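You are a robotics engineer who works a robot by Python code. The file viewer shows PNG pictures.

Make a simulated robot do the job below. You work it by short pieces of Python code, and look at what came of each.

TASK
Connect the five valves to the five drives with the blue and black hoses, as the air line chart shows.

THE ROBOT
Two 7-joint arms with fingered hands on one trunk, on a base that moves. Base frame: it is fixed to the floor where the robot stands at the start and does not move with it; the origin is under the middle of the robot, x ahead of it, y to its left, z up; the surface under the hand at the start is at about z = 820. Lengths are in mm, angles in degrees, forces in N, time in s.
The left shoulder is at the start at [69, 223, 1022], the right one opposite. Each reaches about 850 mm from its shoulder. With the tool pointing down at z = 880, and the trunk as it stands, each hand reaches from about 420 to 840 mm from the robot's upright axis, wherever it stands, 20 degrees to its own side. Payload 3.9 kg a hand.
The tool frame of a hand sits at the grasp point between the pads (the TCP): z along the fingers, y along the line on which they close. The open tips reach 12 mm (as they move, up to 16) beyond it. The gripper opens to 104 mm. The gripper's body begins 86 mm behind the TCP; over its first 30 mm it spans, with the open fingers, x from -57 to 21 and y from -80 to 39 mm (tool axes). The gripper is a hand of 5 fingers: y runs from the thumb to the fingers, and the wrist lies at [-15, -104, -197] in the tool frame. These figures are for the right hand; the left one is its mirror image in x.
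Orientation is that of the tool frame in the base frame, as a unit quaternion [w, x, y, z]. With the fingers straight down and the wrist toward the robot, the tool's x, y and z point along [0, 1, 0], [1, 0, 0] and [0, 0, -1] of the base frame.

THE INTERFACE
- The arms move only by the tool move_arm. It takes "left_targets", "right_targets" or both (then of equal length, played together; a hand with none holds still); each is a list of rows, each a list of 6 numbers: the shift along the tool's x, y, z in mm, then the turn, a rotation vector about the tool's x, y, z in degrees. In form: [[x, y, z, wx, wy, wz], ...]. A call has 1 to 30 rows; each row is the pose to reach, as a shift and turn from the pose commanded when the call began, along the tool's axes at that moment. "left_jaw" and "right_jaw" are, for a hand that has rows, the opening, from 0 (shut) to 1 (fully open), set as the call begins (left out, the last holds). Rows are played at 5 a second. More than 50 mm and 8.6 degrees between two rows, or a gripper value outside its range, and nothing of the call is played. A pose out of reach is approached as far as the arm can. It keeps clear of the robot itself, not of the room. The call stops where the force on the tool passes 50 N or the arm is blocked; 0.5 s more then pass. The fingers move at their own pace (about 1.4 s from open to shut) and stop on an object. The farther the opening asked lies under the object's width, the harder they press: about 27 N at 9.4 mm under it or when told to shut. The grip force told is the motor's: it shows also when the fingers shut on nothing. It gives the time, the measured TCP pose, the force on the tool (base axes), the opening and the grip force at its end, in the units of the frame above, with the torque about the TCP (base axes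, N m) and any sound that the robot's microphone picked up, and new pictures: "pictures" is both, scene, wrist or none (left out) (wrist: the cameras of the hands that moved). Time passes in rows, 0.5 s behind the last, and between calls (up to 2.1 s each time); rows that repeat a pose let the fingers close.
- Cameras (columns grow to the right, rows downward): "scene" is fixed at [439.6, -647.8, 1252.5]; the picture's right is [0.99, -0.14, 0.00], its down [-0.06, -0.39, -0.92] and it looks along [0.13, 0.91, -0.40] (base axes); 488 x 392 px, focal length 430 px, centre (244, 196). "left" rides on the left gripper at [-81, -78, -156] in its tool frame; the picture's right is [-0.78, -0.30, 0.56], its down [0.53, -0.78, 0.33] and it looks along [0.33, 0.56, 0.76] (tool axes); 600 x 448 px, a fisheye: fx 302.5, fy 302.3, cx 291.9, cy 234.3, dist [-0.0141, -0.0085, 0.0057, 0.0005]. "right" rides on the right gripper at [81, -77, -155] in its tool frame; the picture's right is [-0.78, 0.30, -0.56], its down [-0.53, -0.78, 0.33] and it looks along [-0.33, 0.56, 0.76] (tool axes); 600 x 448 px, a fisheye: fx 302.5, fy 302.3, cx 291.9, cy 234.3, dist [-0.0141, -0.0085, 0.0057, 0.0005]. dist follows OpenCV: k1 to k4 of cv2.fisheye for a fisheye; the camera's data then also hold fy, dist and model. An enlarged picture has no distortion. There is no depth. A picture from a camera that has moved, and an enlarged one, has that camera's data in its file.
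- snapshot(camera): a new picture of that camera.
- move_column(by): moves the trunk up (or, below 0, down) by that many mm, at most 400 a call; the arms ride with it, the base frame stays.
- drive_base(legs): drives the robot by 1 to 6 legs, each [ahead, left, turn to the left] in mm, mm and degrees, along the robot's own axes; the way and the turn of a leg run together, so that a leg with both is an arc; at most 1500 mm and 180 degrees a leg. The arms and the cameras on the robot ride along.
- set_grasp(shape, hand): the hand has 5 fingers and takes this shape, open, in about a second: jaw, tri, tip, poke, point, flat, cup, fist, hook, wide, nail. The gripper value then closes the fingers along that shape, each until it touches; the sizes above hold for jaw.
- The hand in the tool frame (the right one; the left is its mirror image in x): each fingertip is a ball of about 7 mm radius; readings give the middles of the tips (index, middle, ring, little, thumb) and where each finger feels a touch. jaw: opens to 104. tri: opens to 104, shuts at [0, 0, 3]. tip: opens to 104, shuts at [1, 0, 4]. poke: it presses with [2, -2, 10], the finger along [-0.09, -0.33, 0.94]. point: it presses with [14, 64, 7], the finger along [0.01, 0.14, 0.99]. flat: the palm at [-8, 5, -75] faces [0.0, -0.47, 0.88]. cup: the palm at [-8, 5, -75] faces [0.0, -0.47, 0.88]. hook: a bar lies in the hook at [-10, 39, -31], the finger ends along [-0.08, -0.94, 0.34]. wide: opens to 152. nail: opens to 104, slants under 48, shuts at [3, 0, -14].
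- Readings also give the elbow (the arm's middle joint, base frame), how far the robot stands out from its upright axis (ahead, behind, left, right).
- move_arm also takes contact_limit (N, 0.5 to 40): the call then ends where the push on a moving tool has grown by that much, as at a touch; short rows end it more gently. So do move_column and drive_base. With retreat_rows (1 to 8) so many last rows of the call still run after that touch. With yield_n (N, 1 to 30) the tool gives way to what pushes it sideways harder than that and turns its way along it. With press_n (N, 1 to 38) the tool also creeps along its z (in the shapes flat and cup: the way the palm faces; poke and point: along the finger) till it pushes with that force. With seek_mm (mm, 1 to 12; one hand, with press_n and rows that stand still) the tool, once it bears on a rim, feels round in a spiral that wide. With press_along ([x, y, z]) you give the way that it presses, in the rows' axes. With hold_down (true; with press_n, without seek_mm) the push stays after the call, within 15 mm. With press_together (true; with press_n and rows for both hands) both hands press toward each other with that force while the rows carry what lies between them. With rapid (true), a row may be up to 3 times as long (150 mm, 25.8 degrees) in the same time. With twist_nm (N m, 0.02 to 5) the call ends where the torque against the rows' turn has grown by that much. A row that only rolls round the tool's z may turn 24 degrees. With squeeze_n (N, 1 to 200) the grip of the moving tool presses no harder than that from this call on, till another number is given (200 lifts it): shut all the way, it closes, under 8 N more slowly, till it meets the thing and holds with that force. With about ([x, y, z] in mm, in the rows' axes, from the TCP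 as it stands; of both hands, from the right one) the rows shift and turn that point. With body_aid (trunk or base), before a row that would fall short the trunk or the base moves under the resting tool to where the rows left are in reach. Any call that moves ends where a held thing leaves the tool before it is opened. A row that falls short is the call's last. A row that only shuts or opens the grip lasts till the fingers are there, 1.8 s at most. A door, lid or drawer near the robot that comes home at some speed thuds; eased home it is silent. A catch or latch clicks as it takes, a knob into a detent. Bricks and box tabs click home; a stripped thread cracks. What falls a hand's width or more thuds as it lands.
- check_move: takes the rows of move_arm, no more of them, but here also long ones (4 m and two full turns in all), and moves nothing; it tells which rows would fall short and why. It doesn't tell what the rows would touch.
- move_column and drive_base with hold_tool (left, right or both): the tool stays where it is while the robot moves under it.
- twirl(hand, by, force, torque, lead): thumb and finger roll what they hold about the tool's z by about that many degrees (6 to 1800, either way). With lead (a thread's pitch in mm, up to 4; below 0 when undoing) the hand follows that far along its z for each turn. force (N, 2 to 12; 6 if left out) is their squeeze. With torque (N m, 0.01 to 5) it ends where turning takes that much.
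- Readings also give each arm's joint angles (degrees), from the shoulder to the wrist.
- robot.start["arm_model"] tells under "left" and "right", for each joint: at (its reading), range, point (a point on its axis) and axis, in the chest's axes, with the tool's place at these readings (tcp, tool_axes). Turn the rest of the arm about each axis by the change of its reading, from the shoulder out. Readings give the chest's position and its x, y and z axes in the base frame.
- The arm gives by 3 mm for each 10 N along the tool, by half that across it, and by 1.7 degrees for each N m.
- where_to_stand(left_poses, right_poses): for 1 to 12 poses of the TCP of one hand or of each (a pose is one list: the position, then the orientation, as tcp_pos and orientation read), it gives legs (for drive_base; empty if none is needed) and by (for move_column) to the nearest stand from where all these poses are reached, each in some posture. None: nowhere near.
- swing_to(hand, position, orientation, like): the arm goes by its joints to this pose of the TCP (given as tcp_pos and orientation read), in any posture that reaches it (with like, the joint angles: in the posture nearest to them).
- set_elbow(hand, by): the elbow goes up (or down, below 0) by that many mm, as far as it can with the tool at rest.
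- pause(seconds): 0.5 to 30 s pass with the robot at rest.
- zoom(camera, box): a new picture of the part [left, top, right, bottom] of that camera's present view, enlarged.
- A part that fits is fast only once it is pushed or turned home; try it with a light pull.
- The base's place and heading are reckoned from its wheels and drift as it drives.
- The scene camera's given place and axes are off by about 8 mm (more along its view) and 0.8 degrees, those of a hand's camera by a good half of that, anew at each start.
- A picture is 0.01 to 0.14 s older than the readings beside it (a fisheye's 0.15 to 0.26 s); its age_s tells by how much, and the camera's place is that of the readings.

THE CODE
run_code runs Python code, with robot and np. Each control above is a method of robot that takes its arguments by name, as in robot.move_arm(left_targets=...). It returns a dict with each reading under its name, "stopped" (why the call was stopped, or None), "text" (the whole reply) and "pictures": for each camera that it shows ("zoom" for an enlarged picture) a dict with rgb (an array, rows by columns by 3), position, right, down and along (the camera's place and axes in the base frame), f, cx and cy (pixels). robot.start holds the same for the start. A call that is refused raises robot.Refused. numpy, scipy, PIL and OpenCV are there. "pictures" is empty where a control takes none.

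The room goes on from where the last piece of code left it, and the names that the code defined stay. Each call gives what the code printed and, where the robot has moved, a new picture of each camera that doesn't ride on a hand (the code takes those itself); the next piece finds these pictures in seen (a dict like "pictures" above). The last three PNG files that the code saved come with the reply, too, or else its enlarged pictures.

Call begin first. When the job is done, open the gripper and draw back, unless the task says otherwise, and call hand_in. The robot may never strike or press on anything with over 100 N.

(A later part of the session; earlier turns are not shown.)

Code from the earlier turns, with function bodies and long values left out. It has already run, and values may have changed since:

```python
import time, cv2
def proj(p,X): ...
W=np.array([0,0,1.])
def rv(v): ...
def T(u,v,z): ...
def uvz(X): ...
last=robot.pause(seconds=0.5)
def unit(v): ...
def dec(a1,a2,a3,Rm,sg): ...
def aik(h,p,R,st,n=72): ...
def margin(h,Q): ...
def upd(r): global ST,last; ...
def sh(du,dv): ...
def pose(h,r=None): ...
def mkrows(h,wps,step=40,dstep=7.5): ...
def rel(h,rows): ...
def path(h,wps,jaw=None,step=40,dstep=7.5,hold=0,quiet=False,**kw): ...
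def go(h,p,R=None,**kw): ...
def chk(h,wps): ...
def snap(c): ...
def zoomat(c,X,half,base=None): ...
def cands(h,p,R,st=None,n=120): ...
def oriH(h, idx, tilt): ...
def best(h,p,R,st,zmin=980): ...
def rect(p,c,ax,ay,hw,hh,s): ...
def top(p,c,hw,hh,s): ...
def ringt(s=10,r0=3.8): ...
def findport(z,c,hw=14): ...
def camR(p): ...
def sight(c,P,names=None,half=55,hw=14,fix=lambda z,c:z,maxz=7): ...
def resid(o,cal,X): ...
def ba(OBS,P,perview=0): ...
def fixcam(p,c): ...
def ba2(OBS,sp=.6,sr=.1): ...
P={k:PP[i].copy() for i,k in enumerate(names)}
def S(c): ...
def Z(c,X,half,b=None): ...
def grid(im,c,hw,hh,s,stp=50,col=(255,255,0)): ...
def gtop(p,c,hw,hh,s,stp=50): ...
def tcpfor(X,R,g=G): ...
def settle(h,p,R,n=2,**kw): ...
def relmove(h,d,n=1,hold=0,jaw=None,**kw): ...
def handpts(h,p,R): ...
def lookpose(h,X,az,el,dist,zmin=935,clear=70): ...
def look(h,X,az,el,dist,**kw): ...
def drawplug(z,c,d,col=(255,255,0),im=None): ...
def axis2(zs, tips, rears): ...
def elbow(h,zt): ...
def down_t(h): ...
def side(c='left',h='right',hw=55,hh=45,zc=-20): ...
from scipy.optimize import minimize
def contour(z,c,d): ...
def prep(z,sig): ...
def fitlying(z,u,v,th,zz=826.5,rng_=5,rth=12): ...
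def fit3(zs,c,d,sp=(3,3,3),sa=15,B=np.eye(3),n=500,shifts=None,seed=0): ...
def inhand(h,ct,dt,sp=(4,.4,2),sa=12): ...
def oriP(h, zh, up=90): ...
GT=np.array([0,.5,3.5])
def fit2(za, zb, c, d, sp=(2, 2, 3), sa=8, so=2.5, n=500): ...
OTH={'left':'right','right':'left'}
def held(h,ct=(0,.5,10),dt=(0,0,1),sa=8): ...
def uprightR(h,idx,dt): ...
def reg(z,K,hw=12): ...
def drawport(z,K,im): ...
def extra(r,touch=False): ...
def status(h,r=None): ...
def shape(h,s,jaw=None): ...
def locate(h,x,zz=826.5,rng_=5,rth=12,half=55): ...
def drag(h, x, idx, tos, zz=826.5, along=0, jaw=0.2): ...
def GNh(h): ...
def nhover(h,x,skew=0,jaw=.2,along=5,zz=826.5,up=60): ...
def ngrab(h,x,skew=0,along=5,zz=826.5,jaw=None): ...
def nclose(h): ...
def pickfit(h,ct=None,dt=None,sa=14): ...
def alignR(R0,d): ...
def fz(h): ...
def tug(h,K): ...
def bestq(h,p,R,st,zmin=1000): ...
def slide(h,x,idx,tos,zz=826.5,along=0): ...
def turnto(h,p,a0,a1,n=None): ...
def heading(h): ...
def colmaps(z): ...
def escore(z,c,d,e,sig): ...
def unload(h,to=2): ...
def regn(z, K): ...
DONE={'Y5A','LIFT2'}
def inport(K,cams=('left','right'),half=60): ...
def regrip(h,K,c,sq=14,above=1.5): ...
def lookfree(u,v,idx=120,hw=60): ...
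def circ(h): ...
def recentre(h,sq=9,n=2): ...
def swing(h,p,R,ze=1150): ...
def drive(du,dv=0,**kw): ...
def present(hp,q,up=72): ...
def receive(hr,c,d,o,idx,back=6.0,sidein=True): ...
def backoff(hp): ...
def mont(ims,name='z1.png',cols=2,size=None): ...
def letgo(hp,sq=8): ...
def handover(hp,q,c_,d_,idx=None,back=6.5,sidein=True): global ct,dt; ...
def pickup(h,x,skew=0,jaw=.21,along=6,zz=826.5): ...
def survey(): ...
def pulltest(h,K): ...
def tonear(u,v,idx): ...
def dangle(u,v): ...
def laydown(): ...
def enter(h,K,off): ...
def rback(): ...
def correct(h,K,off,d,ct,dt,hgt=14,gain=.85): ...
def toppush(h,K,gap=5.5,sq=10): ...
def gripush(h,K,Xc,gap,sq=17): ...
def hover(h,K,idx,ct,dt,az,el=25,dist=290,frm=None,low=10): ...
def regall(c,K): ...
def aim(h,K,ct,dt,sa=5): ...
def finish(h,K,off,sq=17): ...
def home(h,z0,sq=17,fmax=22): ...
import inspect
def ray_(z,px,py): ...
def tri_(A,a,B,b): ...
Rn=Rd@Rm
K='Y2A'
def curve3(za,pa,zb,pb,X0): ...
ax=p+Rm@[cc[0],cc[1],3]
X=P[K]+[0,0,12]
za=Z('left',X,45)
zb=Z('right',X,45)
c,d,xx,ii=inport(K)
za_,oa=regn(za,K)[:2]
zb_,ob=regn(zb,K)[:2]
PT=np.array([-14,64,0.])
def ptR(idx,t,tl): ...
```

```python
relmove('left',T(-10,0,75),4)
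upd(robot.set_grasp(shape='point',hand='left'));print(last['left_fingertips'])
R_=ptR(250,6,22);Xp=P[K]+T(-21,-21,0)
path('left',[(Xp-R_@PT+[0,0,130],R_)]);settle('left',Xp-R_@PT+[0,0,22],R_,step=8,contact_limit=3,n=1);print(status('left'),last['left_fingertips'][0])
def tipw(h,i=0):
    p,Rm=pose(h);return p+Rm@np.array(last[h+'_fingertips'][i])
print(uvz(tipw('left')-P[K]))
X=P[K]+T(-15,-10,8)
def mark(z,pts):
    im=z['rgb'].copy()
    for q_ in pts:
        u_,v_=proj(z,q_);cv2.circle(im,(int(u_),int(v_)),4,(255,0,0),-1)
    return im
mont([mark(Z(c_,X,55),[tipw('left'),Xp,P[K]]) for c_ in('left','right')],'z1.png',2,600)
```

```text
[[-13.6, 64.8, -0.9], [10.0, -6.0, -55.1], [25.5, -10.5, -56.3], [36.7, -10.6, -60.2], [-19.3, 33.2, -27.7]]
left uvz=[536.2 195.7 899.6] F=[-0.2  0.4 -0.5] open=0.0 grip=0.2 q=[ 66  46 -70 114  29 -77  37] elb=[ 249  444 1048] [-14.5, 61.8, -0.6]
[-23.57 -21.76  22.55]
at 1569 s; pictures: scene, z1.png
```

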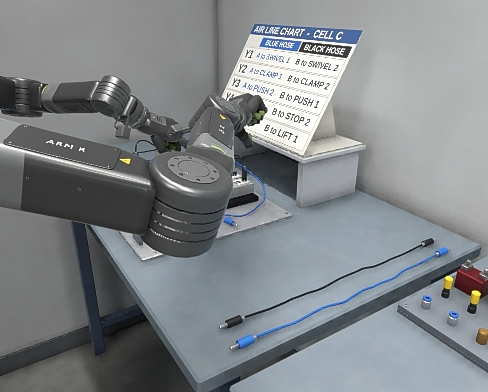

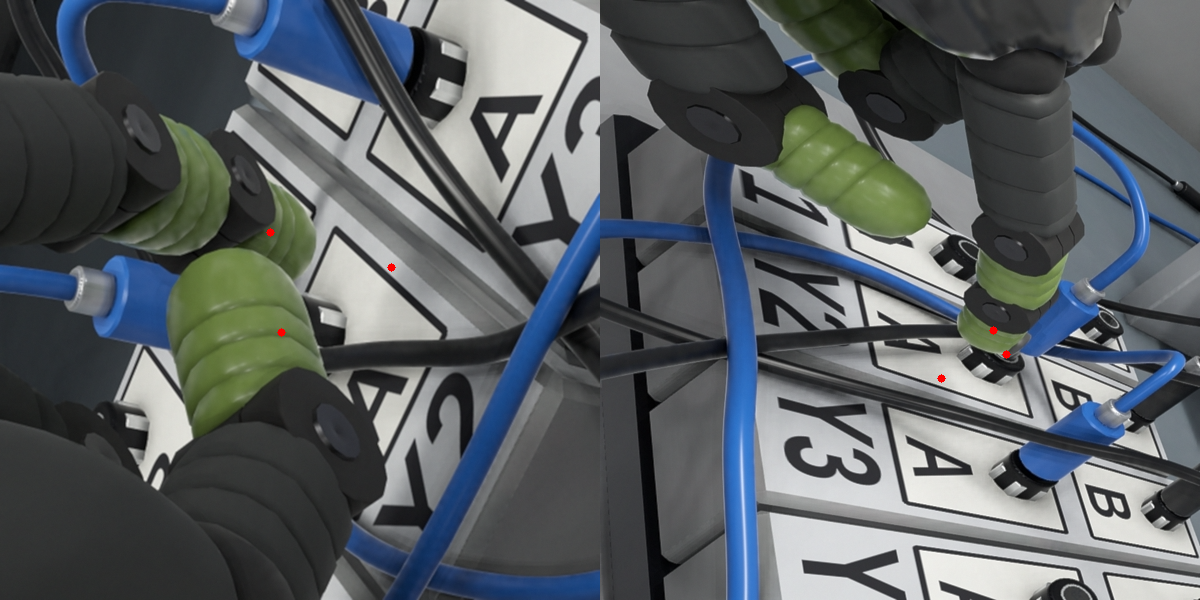

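```python
PT=np.array(last['left_fingertips'][0]);Xp=P[K]+T(-19,-22,0)
go('left',Xp-R_@PT,R_,step=3,contact_limit=2.5,hold=1);print(status('left'),uvz(tipw('left')-P[K]),extra(last,True))
X=P[K]+T(-8,-5,6)
ims=[Z(c_,X,45) for c_ in('left','right')]
if not last['stopped']:
    path('left',[(Xp+T(-5,14,0)-R_@PT,R_),(Xp+T(-6,20,3)-R_@PT,R_)],step=2.5,contact_limit=3,hold=2);print(status('left'),uvz(tipw('left')-P[K]),extra(last,True))
    ims+=[Z(c_,X,45) for c_ in('left','right')]
mont(ims,'z1.png',2,550)
```

```text
left uvz=[541.3 194.8 876.2] F=[ 0.8  0.2 -0.4] open=0.0 grip=0.0 q=[ 64  46 -72 112  27 -74  38] elb=[ 244  447 1044] [-18.39 -22.67  -0.85] 
left uvz=[533.5 217.1 880.8] F=[0.  0.1 0.3] open=95.8 grip=0.0 q=[ 64  50 -71 114  28 -73  37] elb=[ 232  460 1047] [-24.63  -0.77   4.54]
at 1574 s; pictures: scene, z1.png
```

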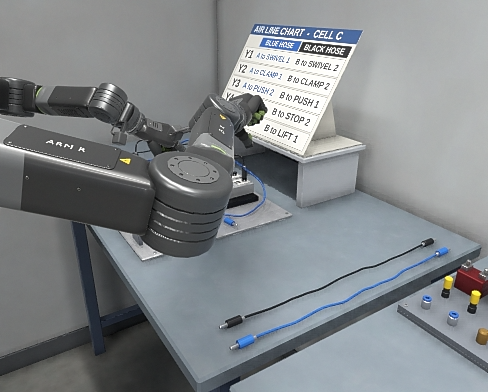

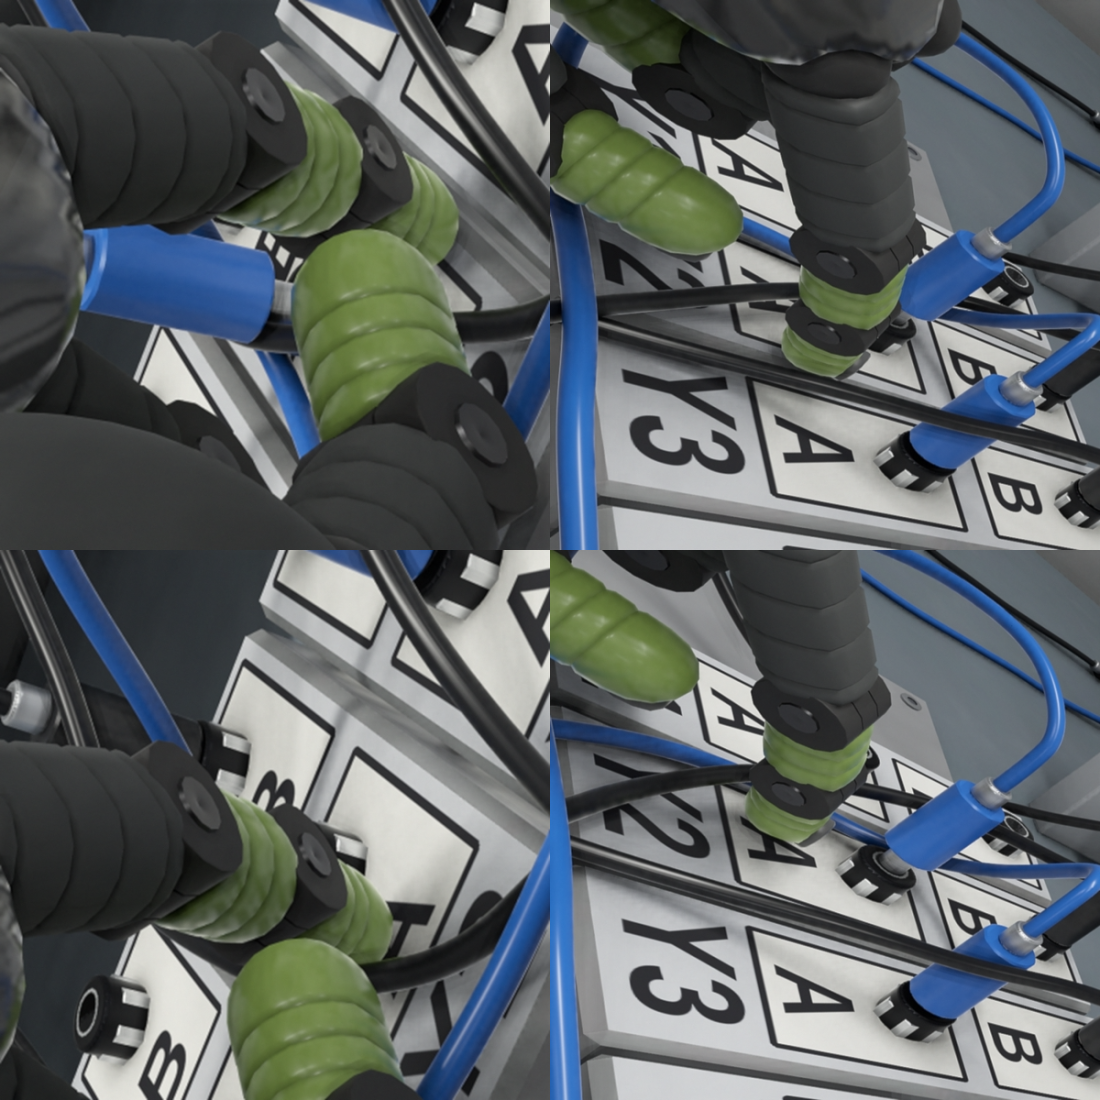

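```python
p,Rm=pose('left')
path('left',[(p+T(0,1,8),Rm),(p+T(0,-8,16),Rm),(p+T(-4,-18,30),Rm),(p+T(-10,-18,110),Rm)],step=5,contact_limit=3);print(status('left'))
go('left',T(590,230,1030),oriH('left',205,0))
shape('left','tri',.19)
X=P[K]+[0,0,10]
ims=[Z(c_,X,45) for c_ in('left','right')]
mont(ims,'z1.png',2,600)
```

```text
left uvz=[523.  196.9 991.5] F=[-0.2 -0.1  0. ] open=95.8 grip=0.0 q=[ 75  47 -65 119  41 -87  34] elb=[ 256  451 1087]
at 1587 s; pictures: scene, z1.png
```

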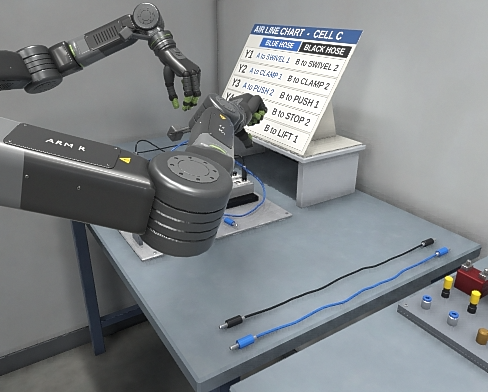

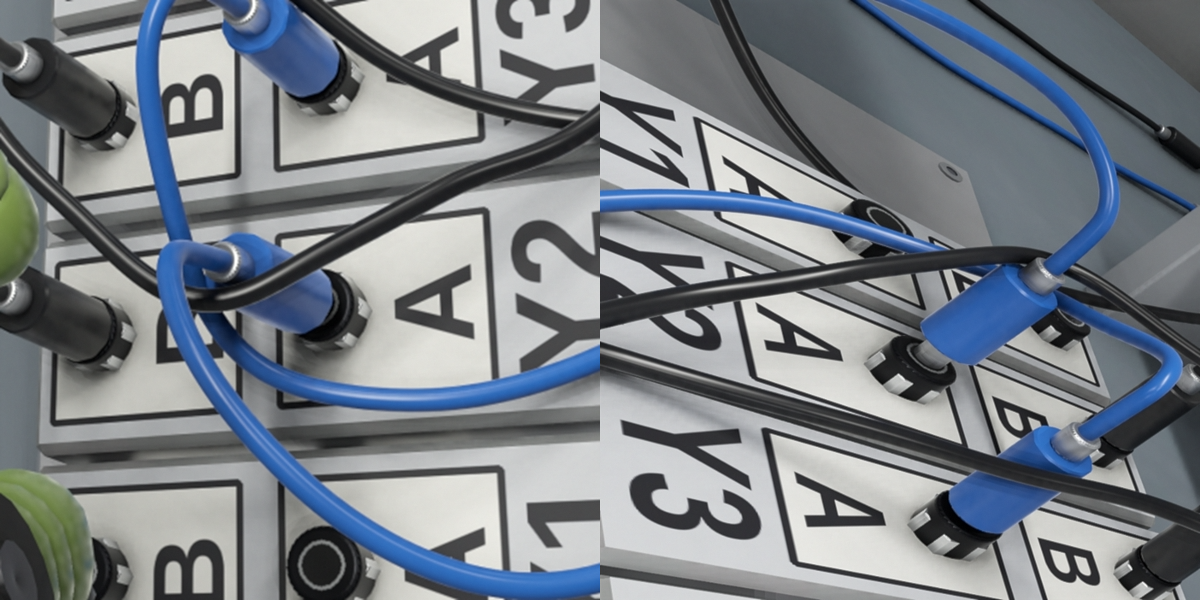

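```python
def toppush2(h,K,ax,idx,gap=5.7,sq=10):
    Rn=oriH(h,idx,0);ax=np.r_[ax[:2],P[K][2]+gap+24+8.5];q=tcpfor(ax,Rn,np.array([0,1.5,3.5]))
    go(h,q+[0,0,40],Rn,jaw=.19);settle(h,q,Rn,step=4,n=2,contact_limit=3,hold=1)
    ims=[Z(c_,P[K]+[0,0,20],40) for c_ in (h,OTH[h])]
    return ims
def topgo(h,sq=10):
    relmove(h,[0,0,0],1,hold=5,jaw=0,squeeze_n=4);z0=pose(h)[0][2]-2;log=[];ok=False
    print('  closed',last[h+'_fingertips'][:2],last[h+'_fingertips'][4],fz(h).round(1))
    for i in range(16):
        f=fz(h);lat=np.clip(f[:2]*.3,-1,1)*(np.linalg.norm(f[:2])>1.2)
        relmove(h,T(lat[0],lat[1],-2.5 if f[2]<11 else -1.5),2,hold=2,jaw=0,squeeze_n=float(np.clip(f[2]+2,4,sq)))
        dep=z0-pose(h)[0][2];f=fz(h);log.append('%.1f:%.1f'%(dep,f[2]))
        if 'snap' in last['text']: ok=True;break
        if f[2]>21 or dep>17 or (last['stopped'] and 'left the tool' not in last['stopped']): break
    print('top',' '.join(log));return ok
print(uvz(ax-P[K]))
ims=toppush2('left',K,ax+T(0.8,.8,0),205);print(status('left'))
mont(ims,'z1.png',2,600)
```

```text
[ 0.61  0.32 22.7 ]
left uvz=[613.4 182.1 920. ] F=[-0.6  2.1  2.4] open=19.6 grip=0.0 q=[ 74  34 -59  65  91 -73 -42] elb=[ 302  388 1068]
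at 1592 s; pictures: scene, z1.png
```

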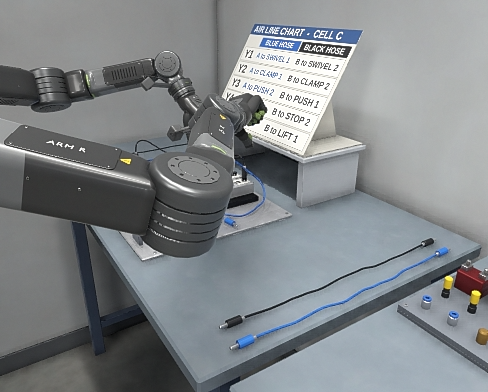

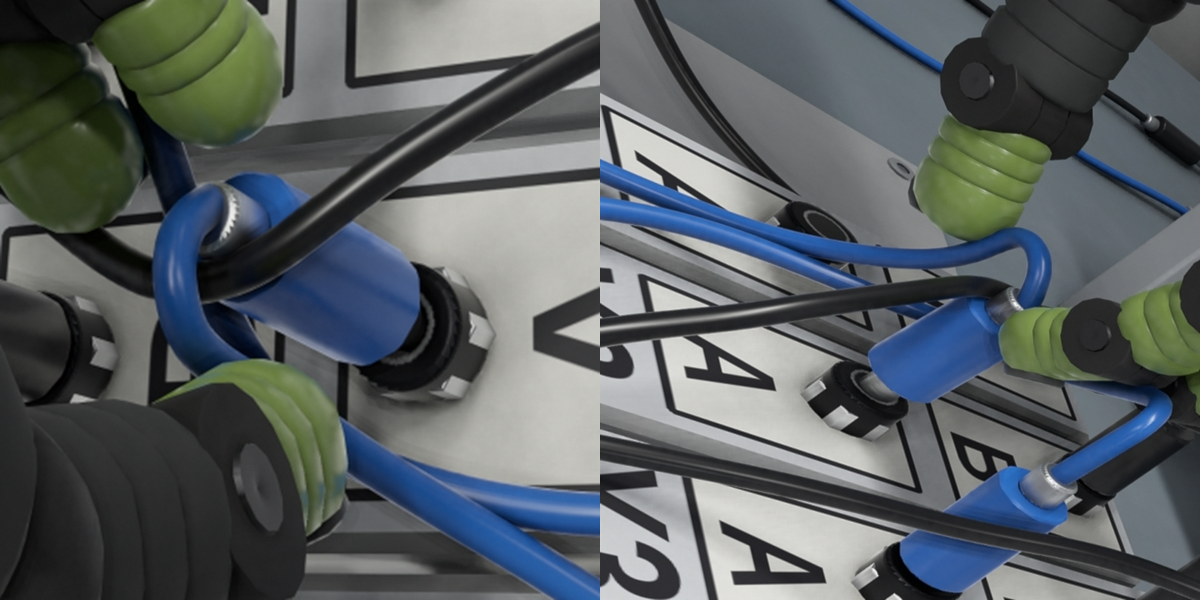

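```python
relmove('left',T(0,0,45),6,hold=2)
for i in (140,150,160,170):
    Rn=oriH('left',i,0);q=tcpfor(P[K]+[0,0,24],Rn,GT);op=handpts('right',*pose('right'))
    print(i,bestq('left',q,Rn,ST)[0].round(1),np.linalg.norm(handpts('left',q,Rn)[:,None]-op[None],axis=2).min().round(0))
Rn=oriH('left',155,0);go('left',tcpfor(np.r_[ax[:2],P[K][2]+85],Rn,GT),Rn,dstep=6);print(status('left'))
X=P[K]+[0,0,25]
mont([Z(c_,X,55) for c_ in('left','right')],'z1.png',2,600)
```

```text
Traceback (most recent call last):
  File "code171", line 4, in <module>
    print(i,bestq('left',q,Rn,ST)[0].round(1),np.linalg.norm(handpts('left',q,Rn)[:,None]-op[None],axis=2).min().round(0))
            ^^^^^^^^^^^^^^^^^^^^^^^^^^^^^^
AttributeError: 'int' object has no attribute 'round'
at 1594 s; pictures: scene
```

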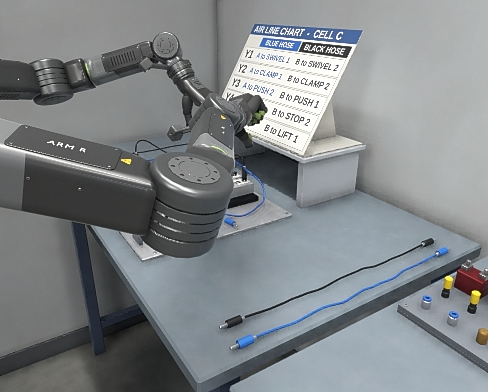

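```python
op=handpts('right',*pose('right'))
for i in (140,150,160,170,180,190,235,250,265):
    Rn=oriH('left',i,0);q=tcpfor(P[K]+[0,0,24],Rn,GT)
    print(i,np.round(bestq('left',q,Rn,ST)[0],1),np.linalg.norm(handpts('left',q,Rn)[:,None]-op[None],axis=2).min().round(0), uvz(handpts('left',q,Rn))[:,0].max().round(0))
X=P[K]+[0,0,25]
mont([Z(c_,X,55) for c_ in('left','right')],'z1.png',2,600)
```

```text
140 -1 120.0 691.0
150 -1 120.0 677.0
160 -1 123.0 662.0
170 30.2 128.0 651.0
180 37.7 135.0 657.0
190 44.7 143.0 661.0
235 61.5 142.0 664.0
250 57.5 147.0 657.0
265 53.2 127.0 648.0
at 1594 s; pictures: z1.png
```

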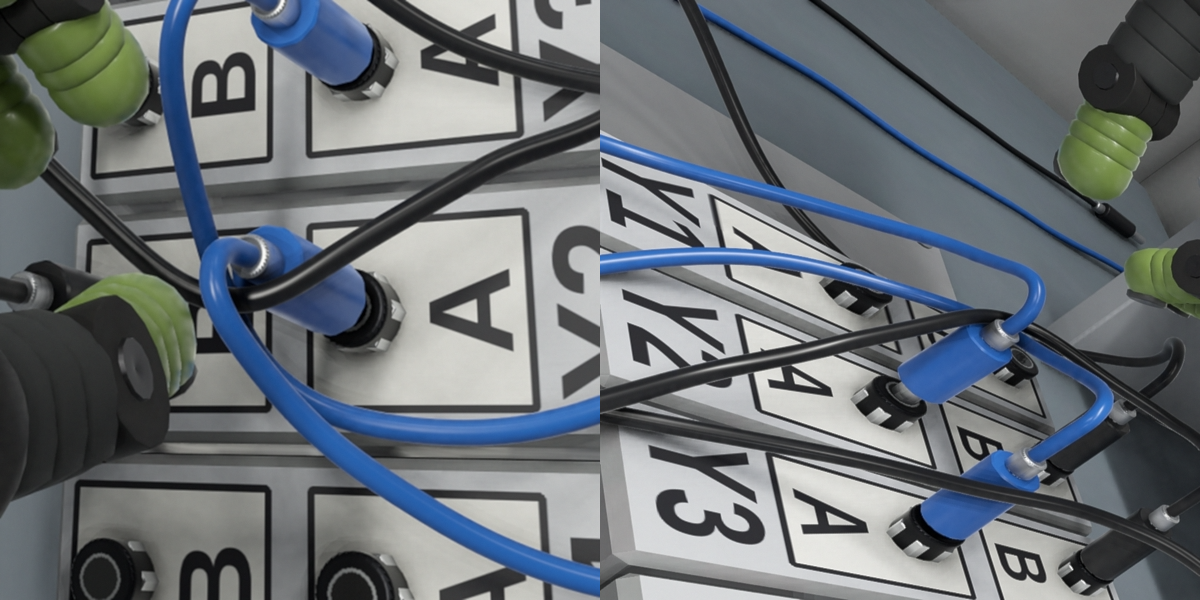

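```python
Rn=oriH('left',262,0);axp=np.r_[(ax+T(0.5,.5,0))[:2],P[K][2]+22];q=tcpfor(axp,Rn,GT)
path('left',[(q+T(0,-10,70),oriH('left',230,0)),(q+T(2,-26,60),Rn)],jaw=.22,dstep=6)
path('left',[(q+T(2,-26,0),Rn)],step=5,contact_limit=3,hold=1);print(status('left'),extra(last,True))
X=P[K]+T(0,-8,20)
ims=[Z(c_,X,55) for c_ in('left','right')]
mont(ims,'z1.png',2,600)
```

```text
left uvz=[614.  156.6 905. ] F=[ 0.3 -0.   1.3] open=23.8 grip=0.1 q=[ 74  35 -69  88  49 -71  43] elb=[ 294  395 1065]
at 1600 s; pictures: scene, z1.png
```

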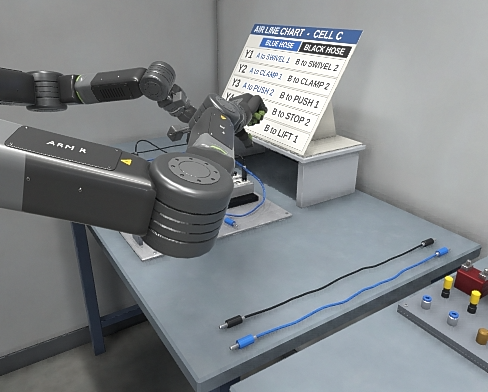

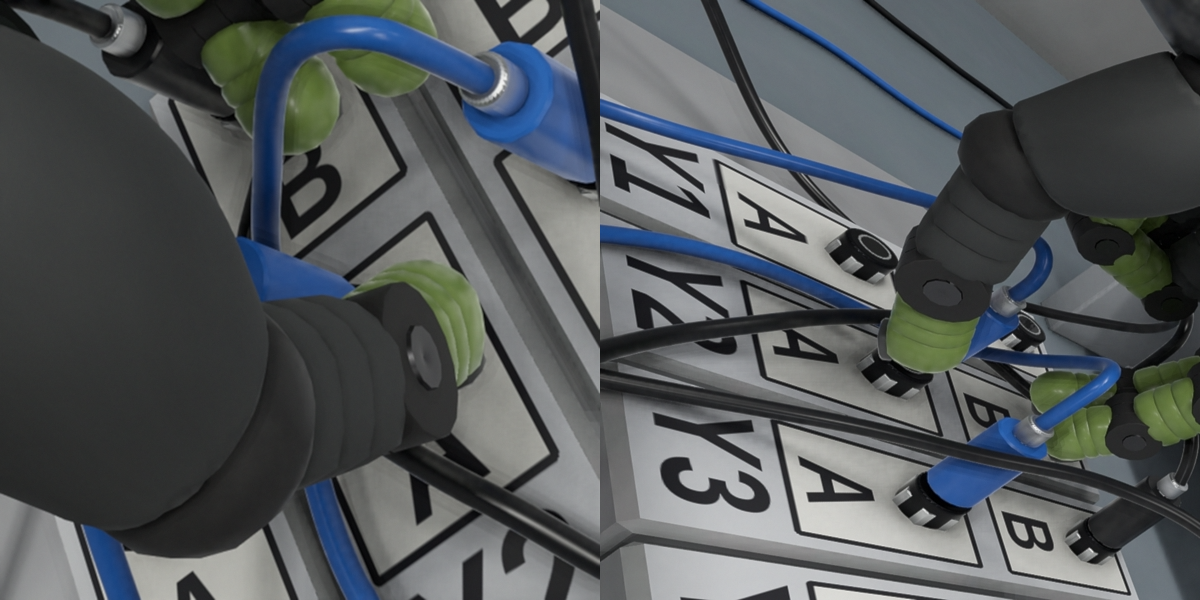

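```python
path('left',[(q+T(4,-26,40),Rn),(q+T(0,0,42),Rn)],step=5,contact_limit=3,hold=2);print(status('left'),extra(last,True))
X=P[K]+T(0,0,20)
ims=[Z(c_,X,50) for c_ in('left','right')]
mont(ims,'z1.png',2,600)
```

```text
left uvz=[614.3 181.3 944.8] F=[-0.1  0.4  0. ] open=24.2 grip=0.0 q=[ 77  38 -67  89  54 -73  39] elb=[ 292  408 1085]
at 1603 s; pictures: scene, z1.png
```

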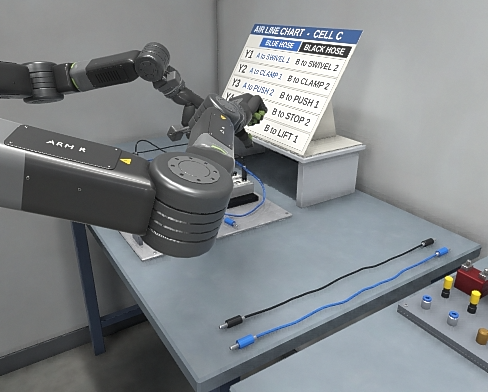

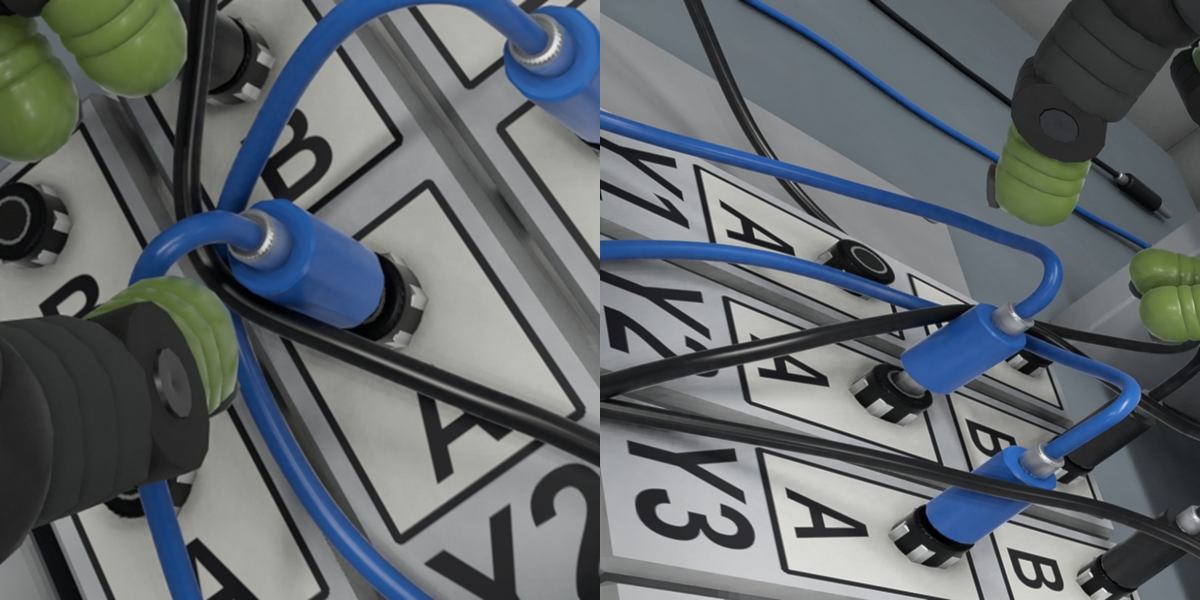

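```python
a2=np.r_[axp[:2],P[K][2]+5.7+24+8.5];q=tcpfor(a2,Rn,np.array([0,1.5,3.5]))
relmove('left',[0,0,0],1,hold=3,jaw=.15)
settle('left',q,Rn,step=4,n=2,contact_limit=3,hold=1);print(status('left'),extra(last,True))
relmove('left',[0,0,0],1,hold=5,jaw=0,squeeze_n=4);print(status('left'),extra(last,True),last['left_fingertips'])
mont([Z(c_,X,40) for c_ in('left','right')],'z1.png',2,600)
```

```text
left uvz=[612.4 182.7 919.7] F=[-0.7 -0.6  0.2] open=14.3 grip=0.1 q=[ 74  39 -68  89  52 -70  40] elb=[ 286  414 1076] 
left uvz=[612.5 182.5 920.2] F=[ 0.5 -0.1  0.6] open=0.2 grip=3.2 q=[ 74  39 -68  89  52 -70  40] elb=[ 286  414 1076] left_touch: [[-5.9, 2.1, 7.5], -, -, -, [-1.0, -3.1, 5.6]] [[-9.6, 4.7, 5.0], [8.9, 2.8, 3.8], [25.6, -6.8, -60.5], [36.3, -6.6, -66.3], [0.0, -8.0, 3.3]]
at 1610 s; pictures: scene, z1.png
```

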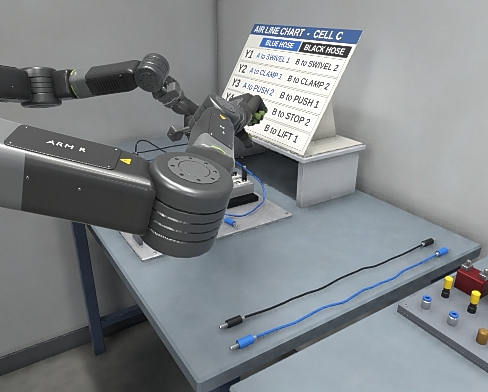

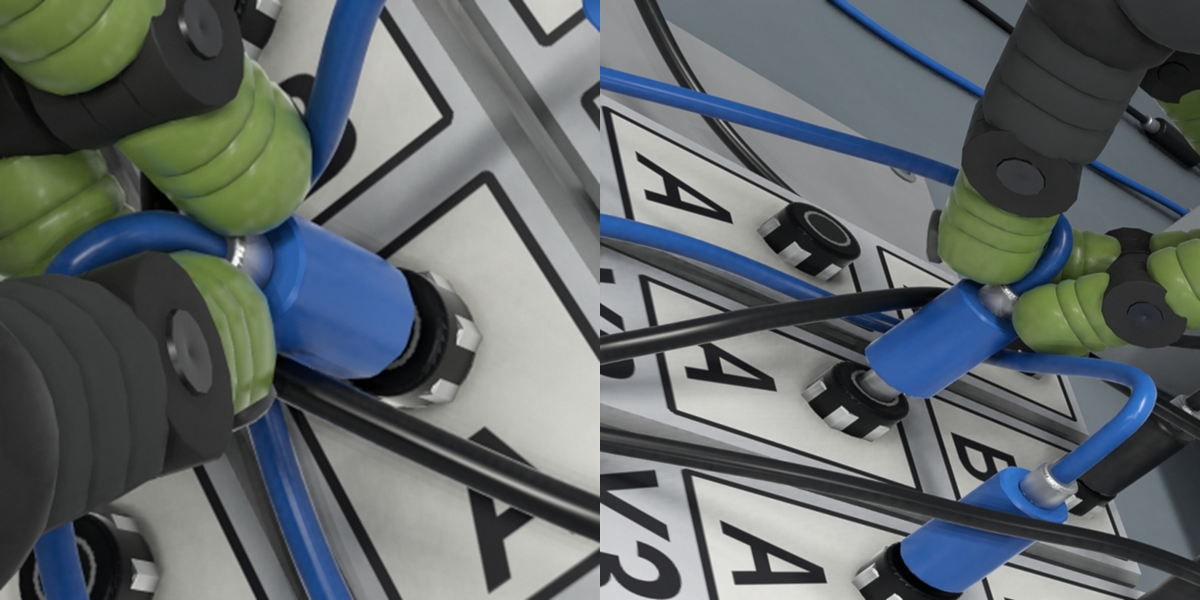

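```python
Rm=pose('left')[1];relmove('left',Rm@[-1.3,0,0],1,hold=1)
ok=topgo('left');print(ok,status('left'),extra(last,True))
X=P[K]+[0,0,14]
mont([Z(c_,X,40) for c_ in('left','right')],'z1.png',2,600)
```

```text
closed [[-9.2, 4.8, 5.3], [9.2, 3.2, 2.6]] [0.3, -8.5, 2.2] [0.  0.1 2.4]
   >> heard: snap
top -1.7:4.7 -0.9:6.2 1.0:7.4 1.4:12.3 2.3:12.2 2.4:13.6 2.8:14.9 2.0:17.5 2.1:19.2 2.3:20.4 8.2:14.9
True left uvz=[608.  181.7 908.9] F=[-2.  -0.3 14.9] open=0.2 grip=9.9 q=[ 73  39 -68  90  50 -69  41] elb=[ 285  416 1067] left_touch: [[-6.1, 3.7, 9.5], [5.6, 0.1, 4.3], -, -, [1.7, -0.9, 4.0]] | heard: snap
at 1622 s; pictures: scene, z1.png
```

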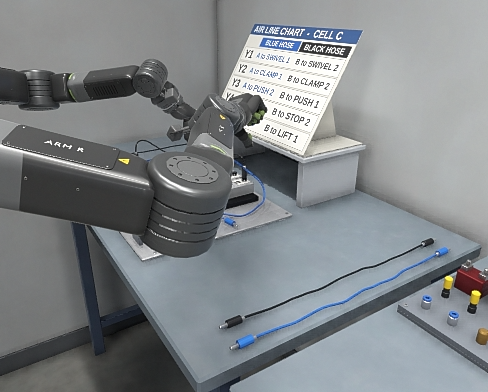

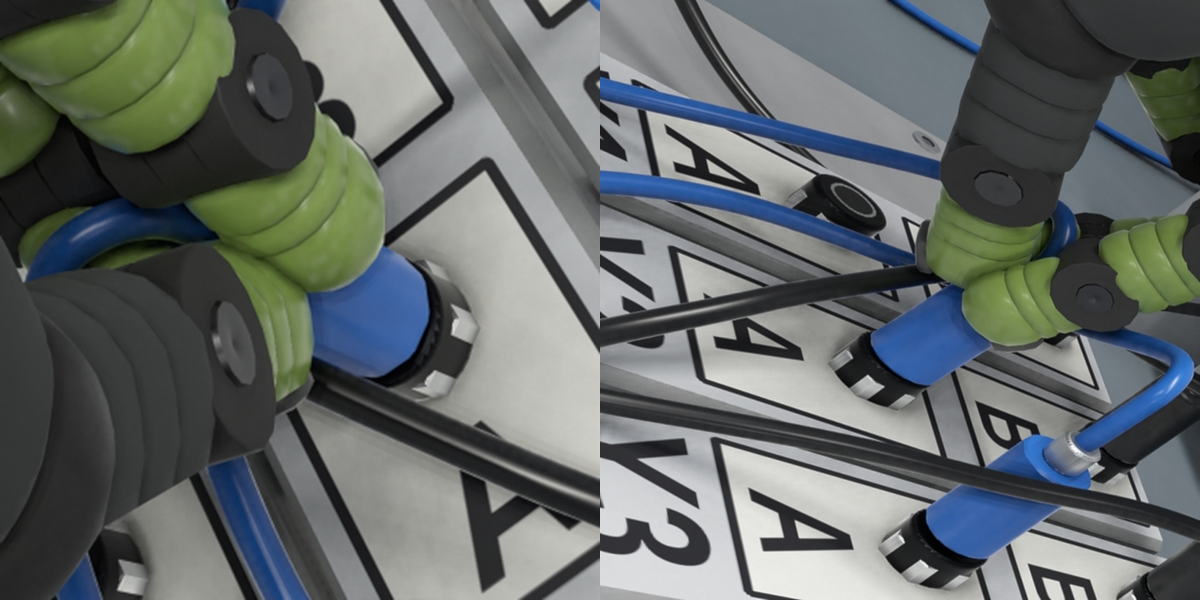

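```python
def pulltest2(h,K,ax,hh=18):
    Rn=oriH(h,heading(h),0)
    unload(h,1);relmove(h,T(0,0,2),1,hold=3,jaw=.16)
    a=np.r_[ax[:2],P[K][2]+hh]
    settle(h,tcpfor(a,Rn,GT)+[0,0,14],Rn,n=1);go(h,tcpfor(a,Rn,GT),Rn,step=3,contact_limit=4)
    relmove(h,[0,0,0],1,hold=5,jaw=0,squeeze_n=10);z1=pose(h)[0][2];print(status(h),circ(h))
    for i in range(6):
        relmove(h,T(0,0,2),2,hold=2)
        if fz(h)[2]<-3 or last['stopped'] or pose(h)[0][2]-z1>5: break
    print('pull',fz(h).round(1),'rise %.1f'%(pose(h)[0][2]-z1),circ(h)[0].round(1))
    relmove(h,T(0,0,-1.5),1,hold=4,jaw=.2)
    relmove(h,T(0,0,35),4,contact_limit=6);relmove(h,T(0,0,75),4,contact_limit=6);print(status(h))
    return Z(OTH[h],P[K]+[0,0,12],50)
z=pulltest2('left',K,axp+T(-.8,0,0));DONE.add(K)
mont([z,Z('left',X,70)],'z1.png',2,600)
```

```text
unloaded [-1.81 -0.29  0.14] 0.2
left uvz=[612.2 181.  898.3] F=[-0.6  0.2  0.6] open=0.2 grip=9.9 q=[ 73  39 -69  89  50 -68  42] elb=[ 284  414 1064] (array([-1.44,  0.34]), np.float64(10.97712732559053))
pull [-1.4  0.2 -7. ] rise 1.9 [-1.3  0.8]
left uvz=[ 610.5  180.3 1009.2] F=[-0.7  0.3  0.3] open=20.6 grip=0.1 q=[ 84  38 -65  89  58 -80  39] elb=[ 297  411 1114]
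at 1642 s; pictures: scene, z1.png
```

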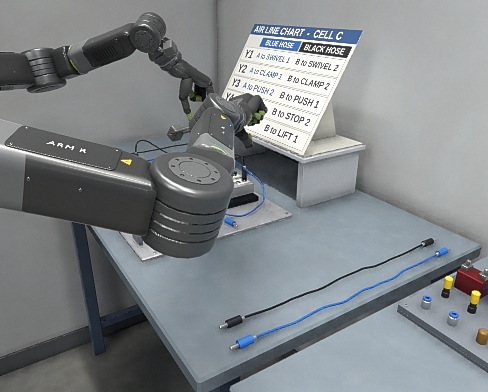

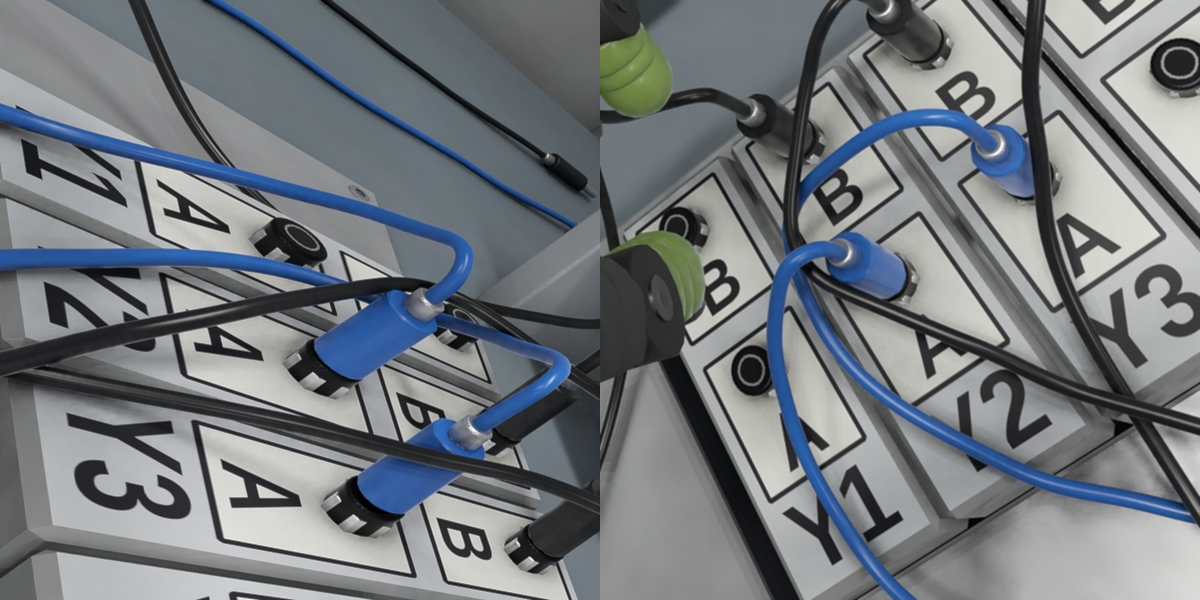

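```python
go('left',T(560,260,1090),oriH('left',205,0))
rback()
ims=lookfree(555,-85,100)
mont(ims,'z1.png',2,600)
```

```text
right uvz=[ 498.9 -168.9 1049.5] F=[-0.4  0.3  0.3] open=27.1 grip=0.0 q=[ 94  49 -73 114  68 -84  54] elb=[ 262 -460 1163]
right uvz=[ 606.9 -121.3  929.4] F=[-0.6  0.9 -0.5] open=27.1 grip=0.0 q=[ 90  34 -89  89  59 -64  51] elb=[ 315 -391 1134]
at 1650 s; pictures: scene, z1.png
```

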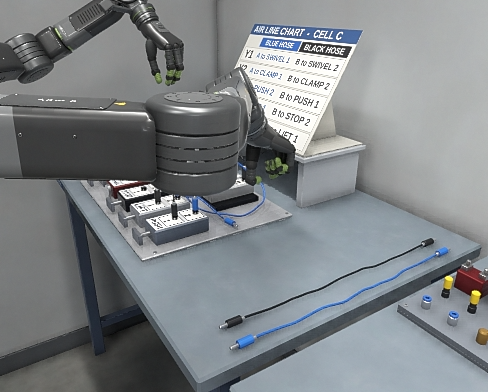

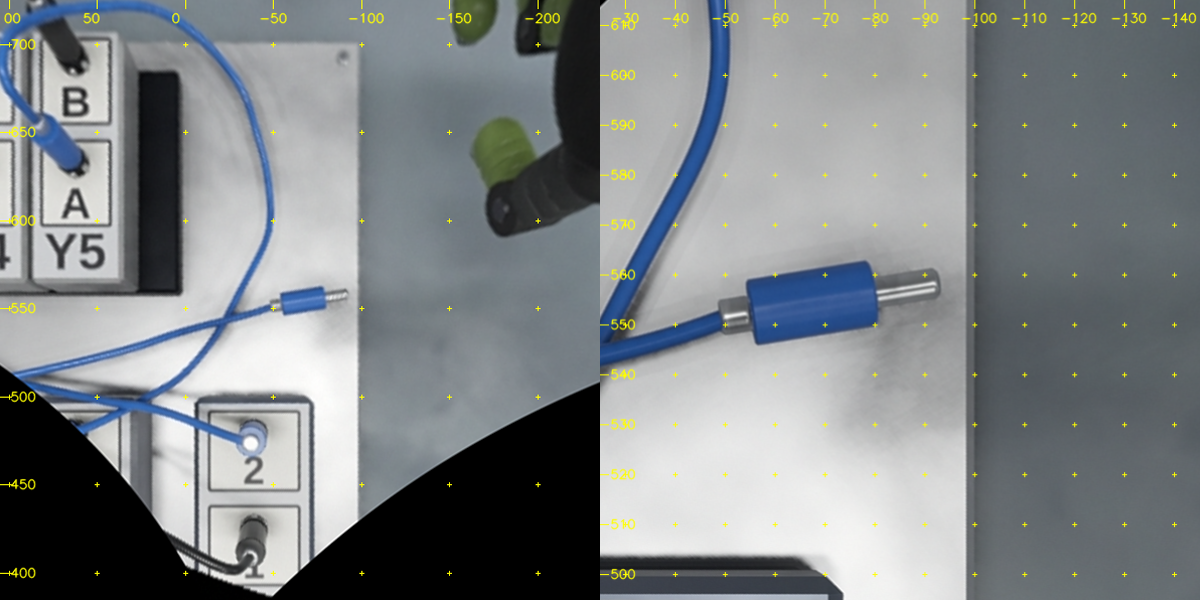

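```python
x,s,im=locate('right',(553,-66,278),834.5,5,10)
c_,d_,ims=pickup('right',x,zz=834.5,jaw=.2,along=5)
mont([im]+ims,'z1.png',3,450)
```

```text
plug [553.1 -66.8 279.5] score 0.85
right uvz=[553.9 -75.1 842. ] F=[-0.1 -0.7 -0.1] open=20.9 grip=0.0 q=[ 80  31 -93  97  43 -64  69] elb=[ 316 -376 1087]
plug [552.2 -65.6 279.1] score 0.51
plug [552.5 -65.9 279.4] score 0.47
   >> stopped in row 11 (right hand): contact
right uvz=[554.3 -74.4 820.5] F=[0.7 0.7 2.6] open=20.8 grip=0.1 q=[ 79  30 -94  95  42 -63  69] elb=[ 319 -370 1080] STOP right_touch: [[5.9, 12.1, -7.4], -, -, -, -] | stopped in row 11 (right hand): contact
right uvz=[555.2 -74.  820. ] F=[ 0.6 -0.2  2.5] open=8.0 grip=5.0 q=[ 79  30 -94  95  41 -63  69] elb=[ 315 -369 1080] right_touch: [[4.1, 8.7, -11.2], -, -, -, [2.9, -6.1, -15.2]]
right uvz=[554.5 -74.1 829.9] F=[ 0.3 -0.1 -0. ] open=6.3 grip=13.0 q=[ 80  30 -94  96  42 -64  69] elb=[ 313 -372 1082] right_touch: [[4.1, 4.5, -13.0], -, -, -, [2.6, -7.6, -14.5]]
inhand [  6.65  -0.99 -11.08] [-1.    0.06 -0.01] 0.59
at 1663 s; pictures: scene, z1.png
```

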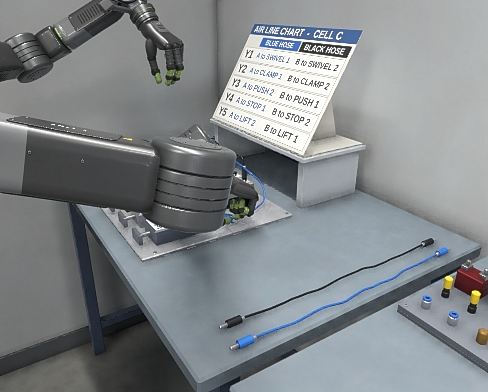

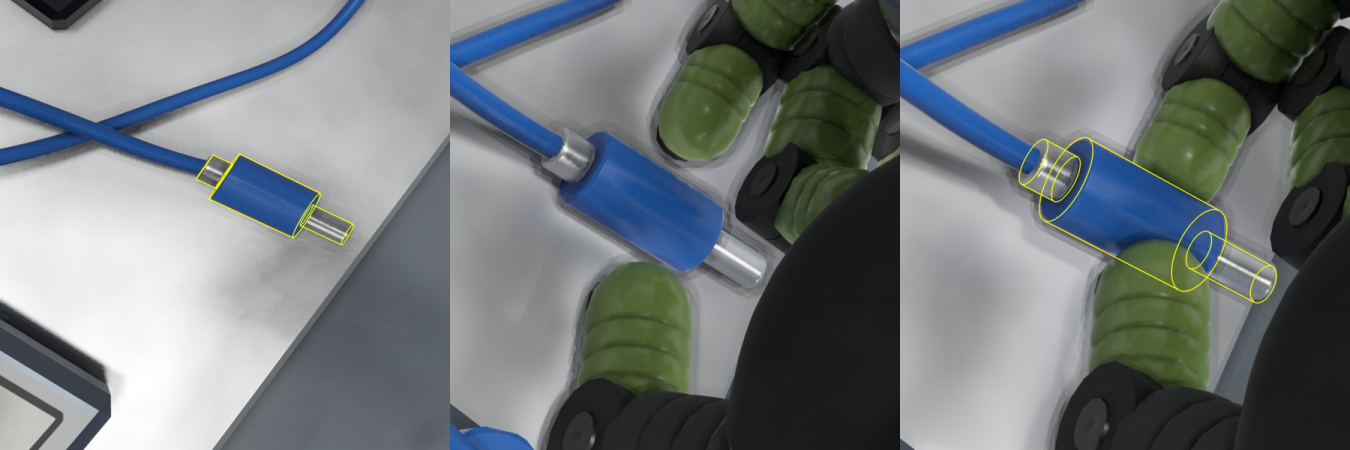

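```python
def pickfit2(h):
    s=1 if h=='right' else -1;p,Rm=pose(h);c0=p+Rm@np.array([9.*s,-1,-11]);za=Z(h,c0,50);zb=Z(OTH[h],c0,50);bst=None
    for xx in (7,10,13):
        r=fit2(za,zb,p+Rm@np.array([xx*s,-1.2,-11.]),Rm@np.array([-1.*s,0,0]),(1.5,1.5,2.5),10,so=3,n=500)
        if bst is None or r[3]+r[4]>bst[3]+bst[4]: bst=r
    c,d,o,s1,s2=bst
    print('pick c',Rm.T@(c-p),'d',Rm.T@d,'world',uvz(c),uvz(d),'off',uvz(o),'scores %.2f %.2f'%(s1,s2))
    return c,d,o,[drawplug(za,c,d),drawplug(zb,c+o,d)]
q=T(520,20,1015)
go('left',T(500,220,1090),oriH('left',200,0),jaw=.25)
ok=present('right',q)
go('left',q+T(-15,125,70),oriH('left',200,0),jaw=.25)
c,d,o,ims=pickfit2('right')
mont(ims,'z1.png',2,500)
```

```text
right uvz=[ 519.7   19.4 1015.6] F=[-0.1 -0.3  0. ] open=5.8 grip=13.5 q=[ 63  42 -66 106  64 -22  84] elb=[ 258 -429 1029]
pick c [  9.02  -1.83 -10.89] d [-0.96  0.19  0.2 ] world [ 518.05   11.68 1027.42] [ 0.2  -0.09 -0.98] off [0.34 0.07 0.13] scores 0.57 0.40
at 1671 s; pictures: scene, z1.png
```

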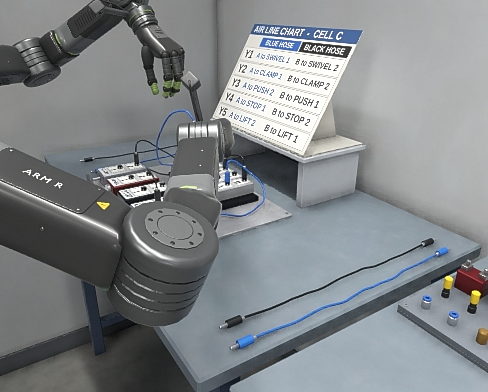

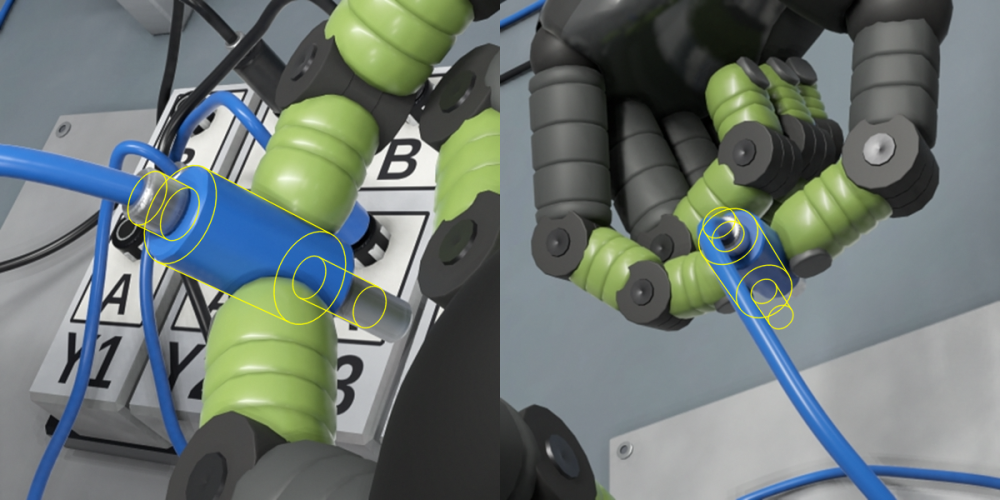

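```python
def refine2(za,zb,c,d,o=np.zeros(3),sp=(1.5,1.5,1.5),sa=6,so=2.,n=1500,top=6,seed=0):
    rg=np.random.default_rng(seed);d=unit(d);e1=unit(np.cross(d,[.31,.52,.8]));e2=np.cross(d,e1)
    vb=unit(c-zb['position']);o1=unit(np.cross(vb,W));o2=np.cross(vb,o1);sg=np.r_[sp,sa,sa,so,so]
    def un(x): return c+x[:3],unit(d+np.radians(x[3])*e1+np.radians(x[4])*e2),o+x[5]*o1+x[6]*o2
    def f(x,e,s):
        cc,dd,oo=un(x);return -.5*(escore(za,cc,dd,e,s)+escore(zb,cc+oo,dd,e,s))+.005*((x/sg)**2).sum()
    cs=np.vstack([np.zeros(7),rg.normal(size=(n,7))*sg*.8]);sc=np.array([f(x,1.,2.5) for x in cs]);bst=None
    for i in [0]+list(sc.argsort()[:top]):
        x=cs[i]
        for e,s in((.8,2.),(.35,1.),(.35,1.)):
            r=minimize(f,x,args=(e,s),method='Nelder-Mead',options=dict(initial_simplex=x+np.vstack([np.zeros(7),np.diag([.7,.7,.7,3,3,.7,.7])]),xatol=.05,fatol=1e-4));x=r.x
        if bst is None or r.fun<bst.fun:bst=r
    cc,dd,oo=un(bst.x);return cc,dd,oo,escore(za,cc,dd,.35,1.),escore(zb,cc+oo,dd,.35,1.)
import time;t0=time.time()
p,Rm=pose('right');c0=p+Rm@np.array([7,-1,-11.]);za=Z('right',c0,50);zb=Z('left',c0,50)
c,d,o,s1,s2=refine2(za,zb,c0,-Rm[:,0])
print(Rm.T@(c-p),Rm.T@d,uvz(o),s1,s2,time.time()-t0)
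mont([drawplug(za,c,d),drawplug(zb,c+o,d)],'z1.png',2,500)
```

```text
[  8.39  -2.04 -11.83] [-1.    0.07 -0.04] [-0.81 -1.33  0.69] 0.6968706830668581 0.349243245450431 15.747931480407715
at 1671 s; pictures: z1.png
```

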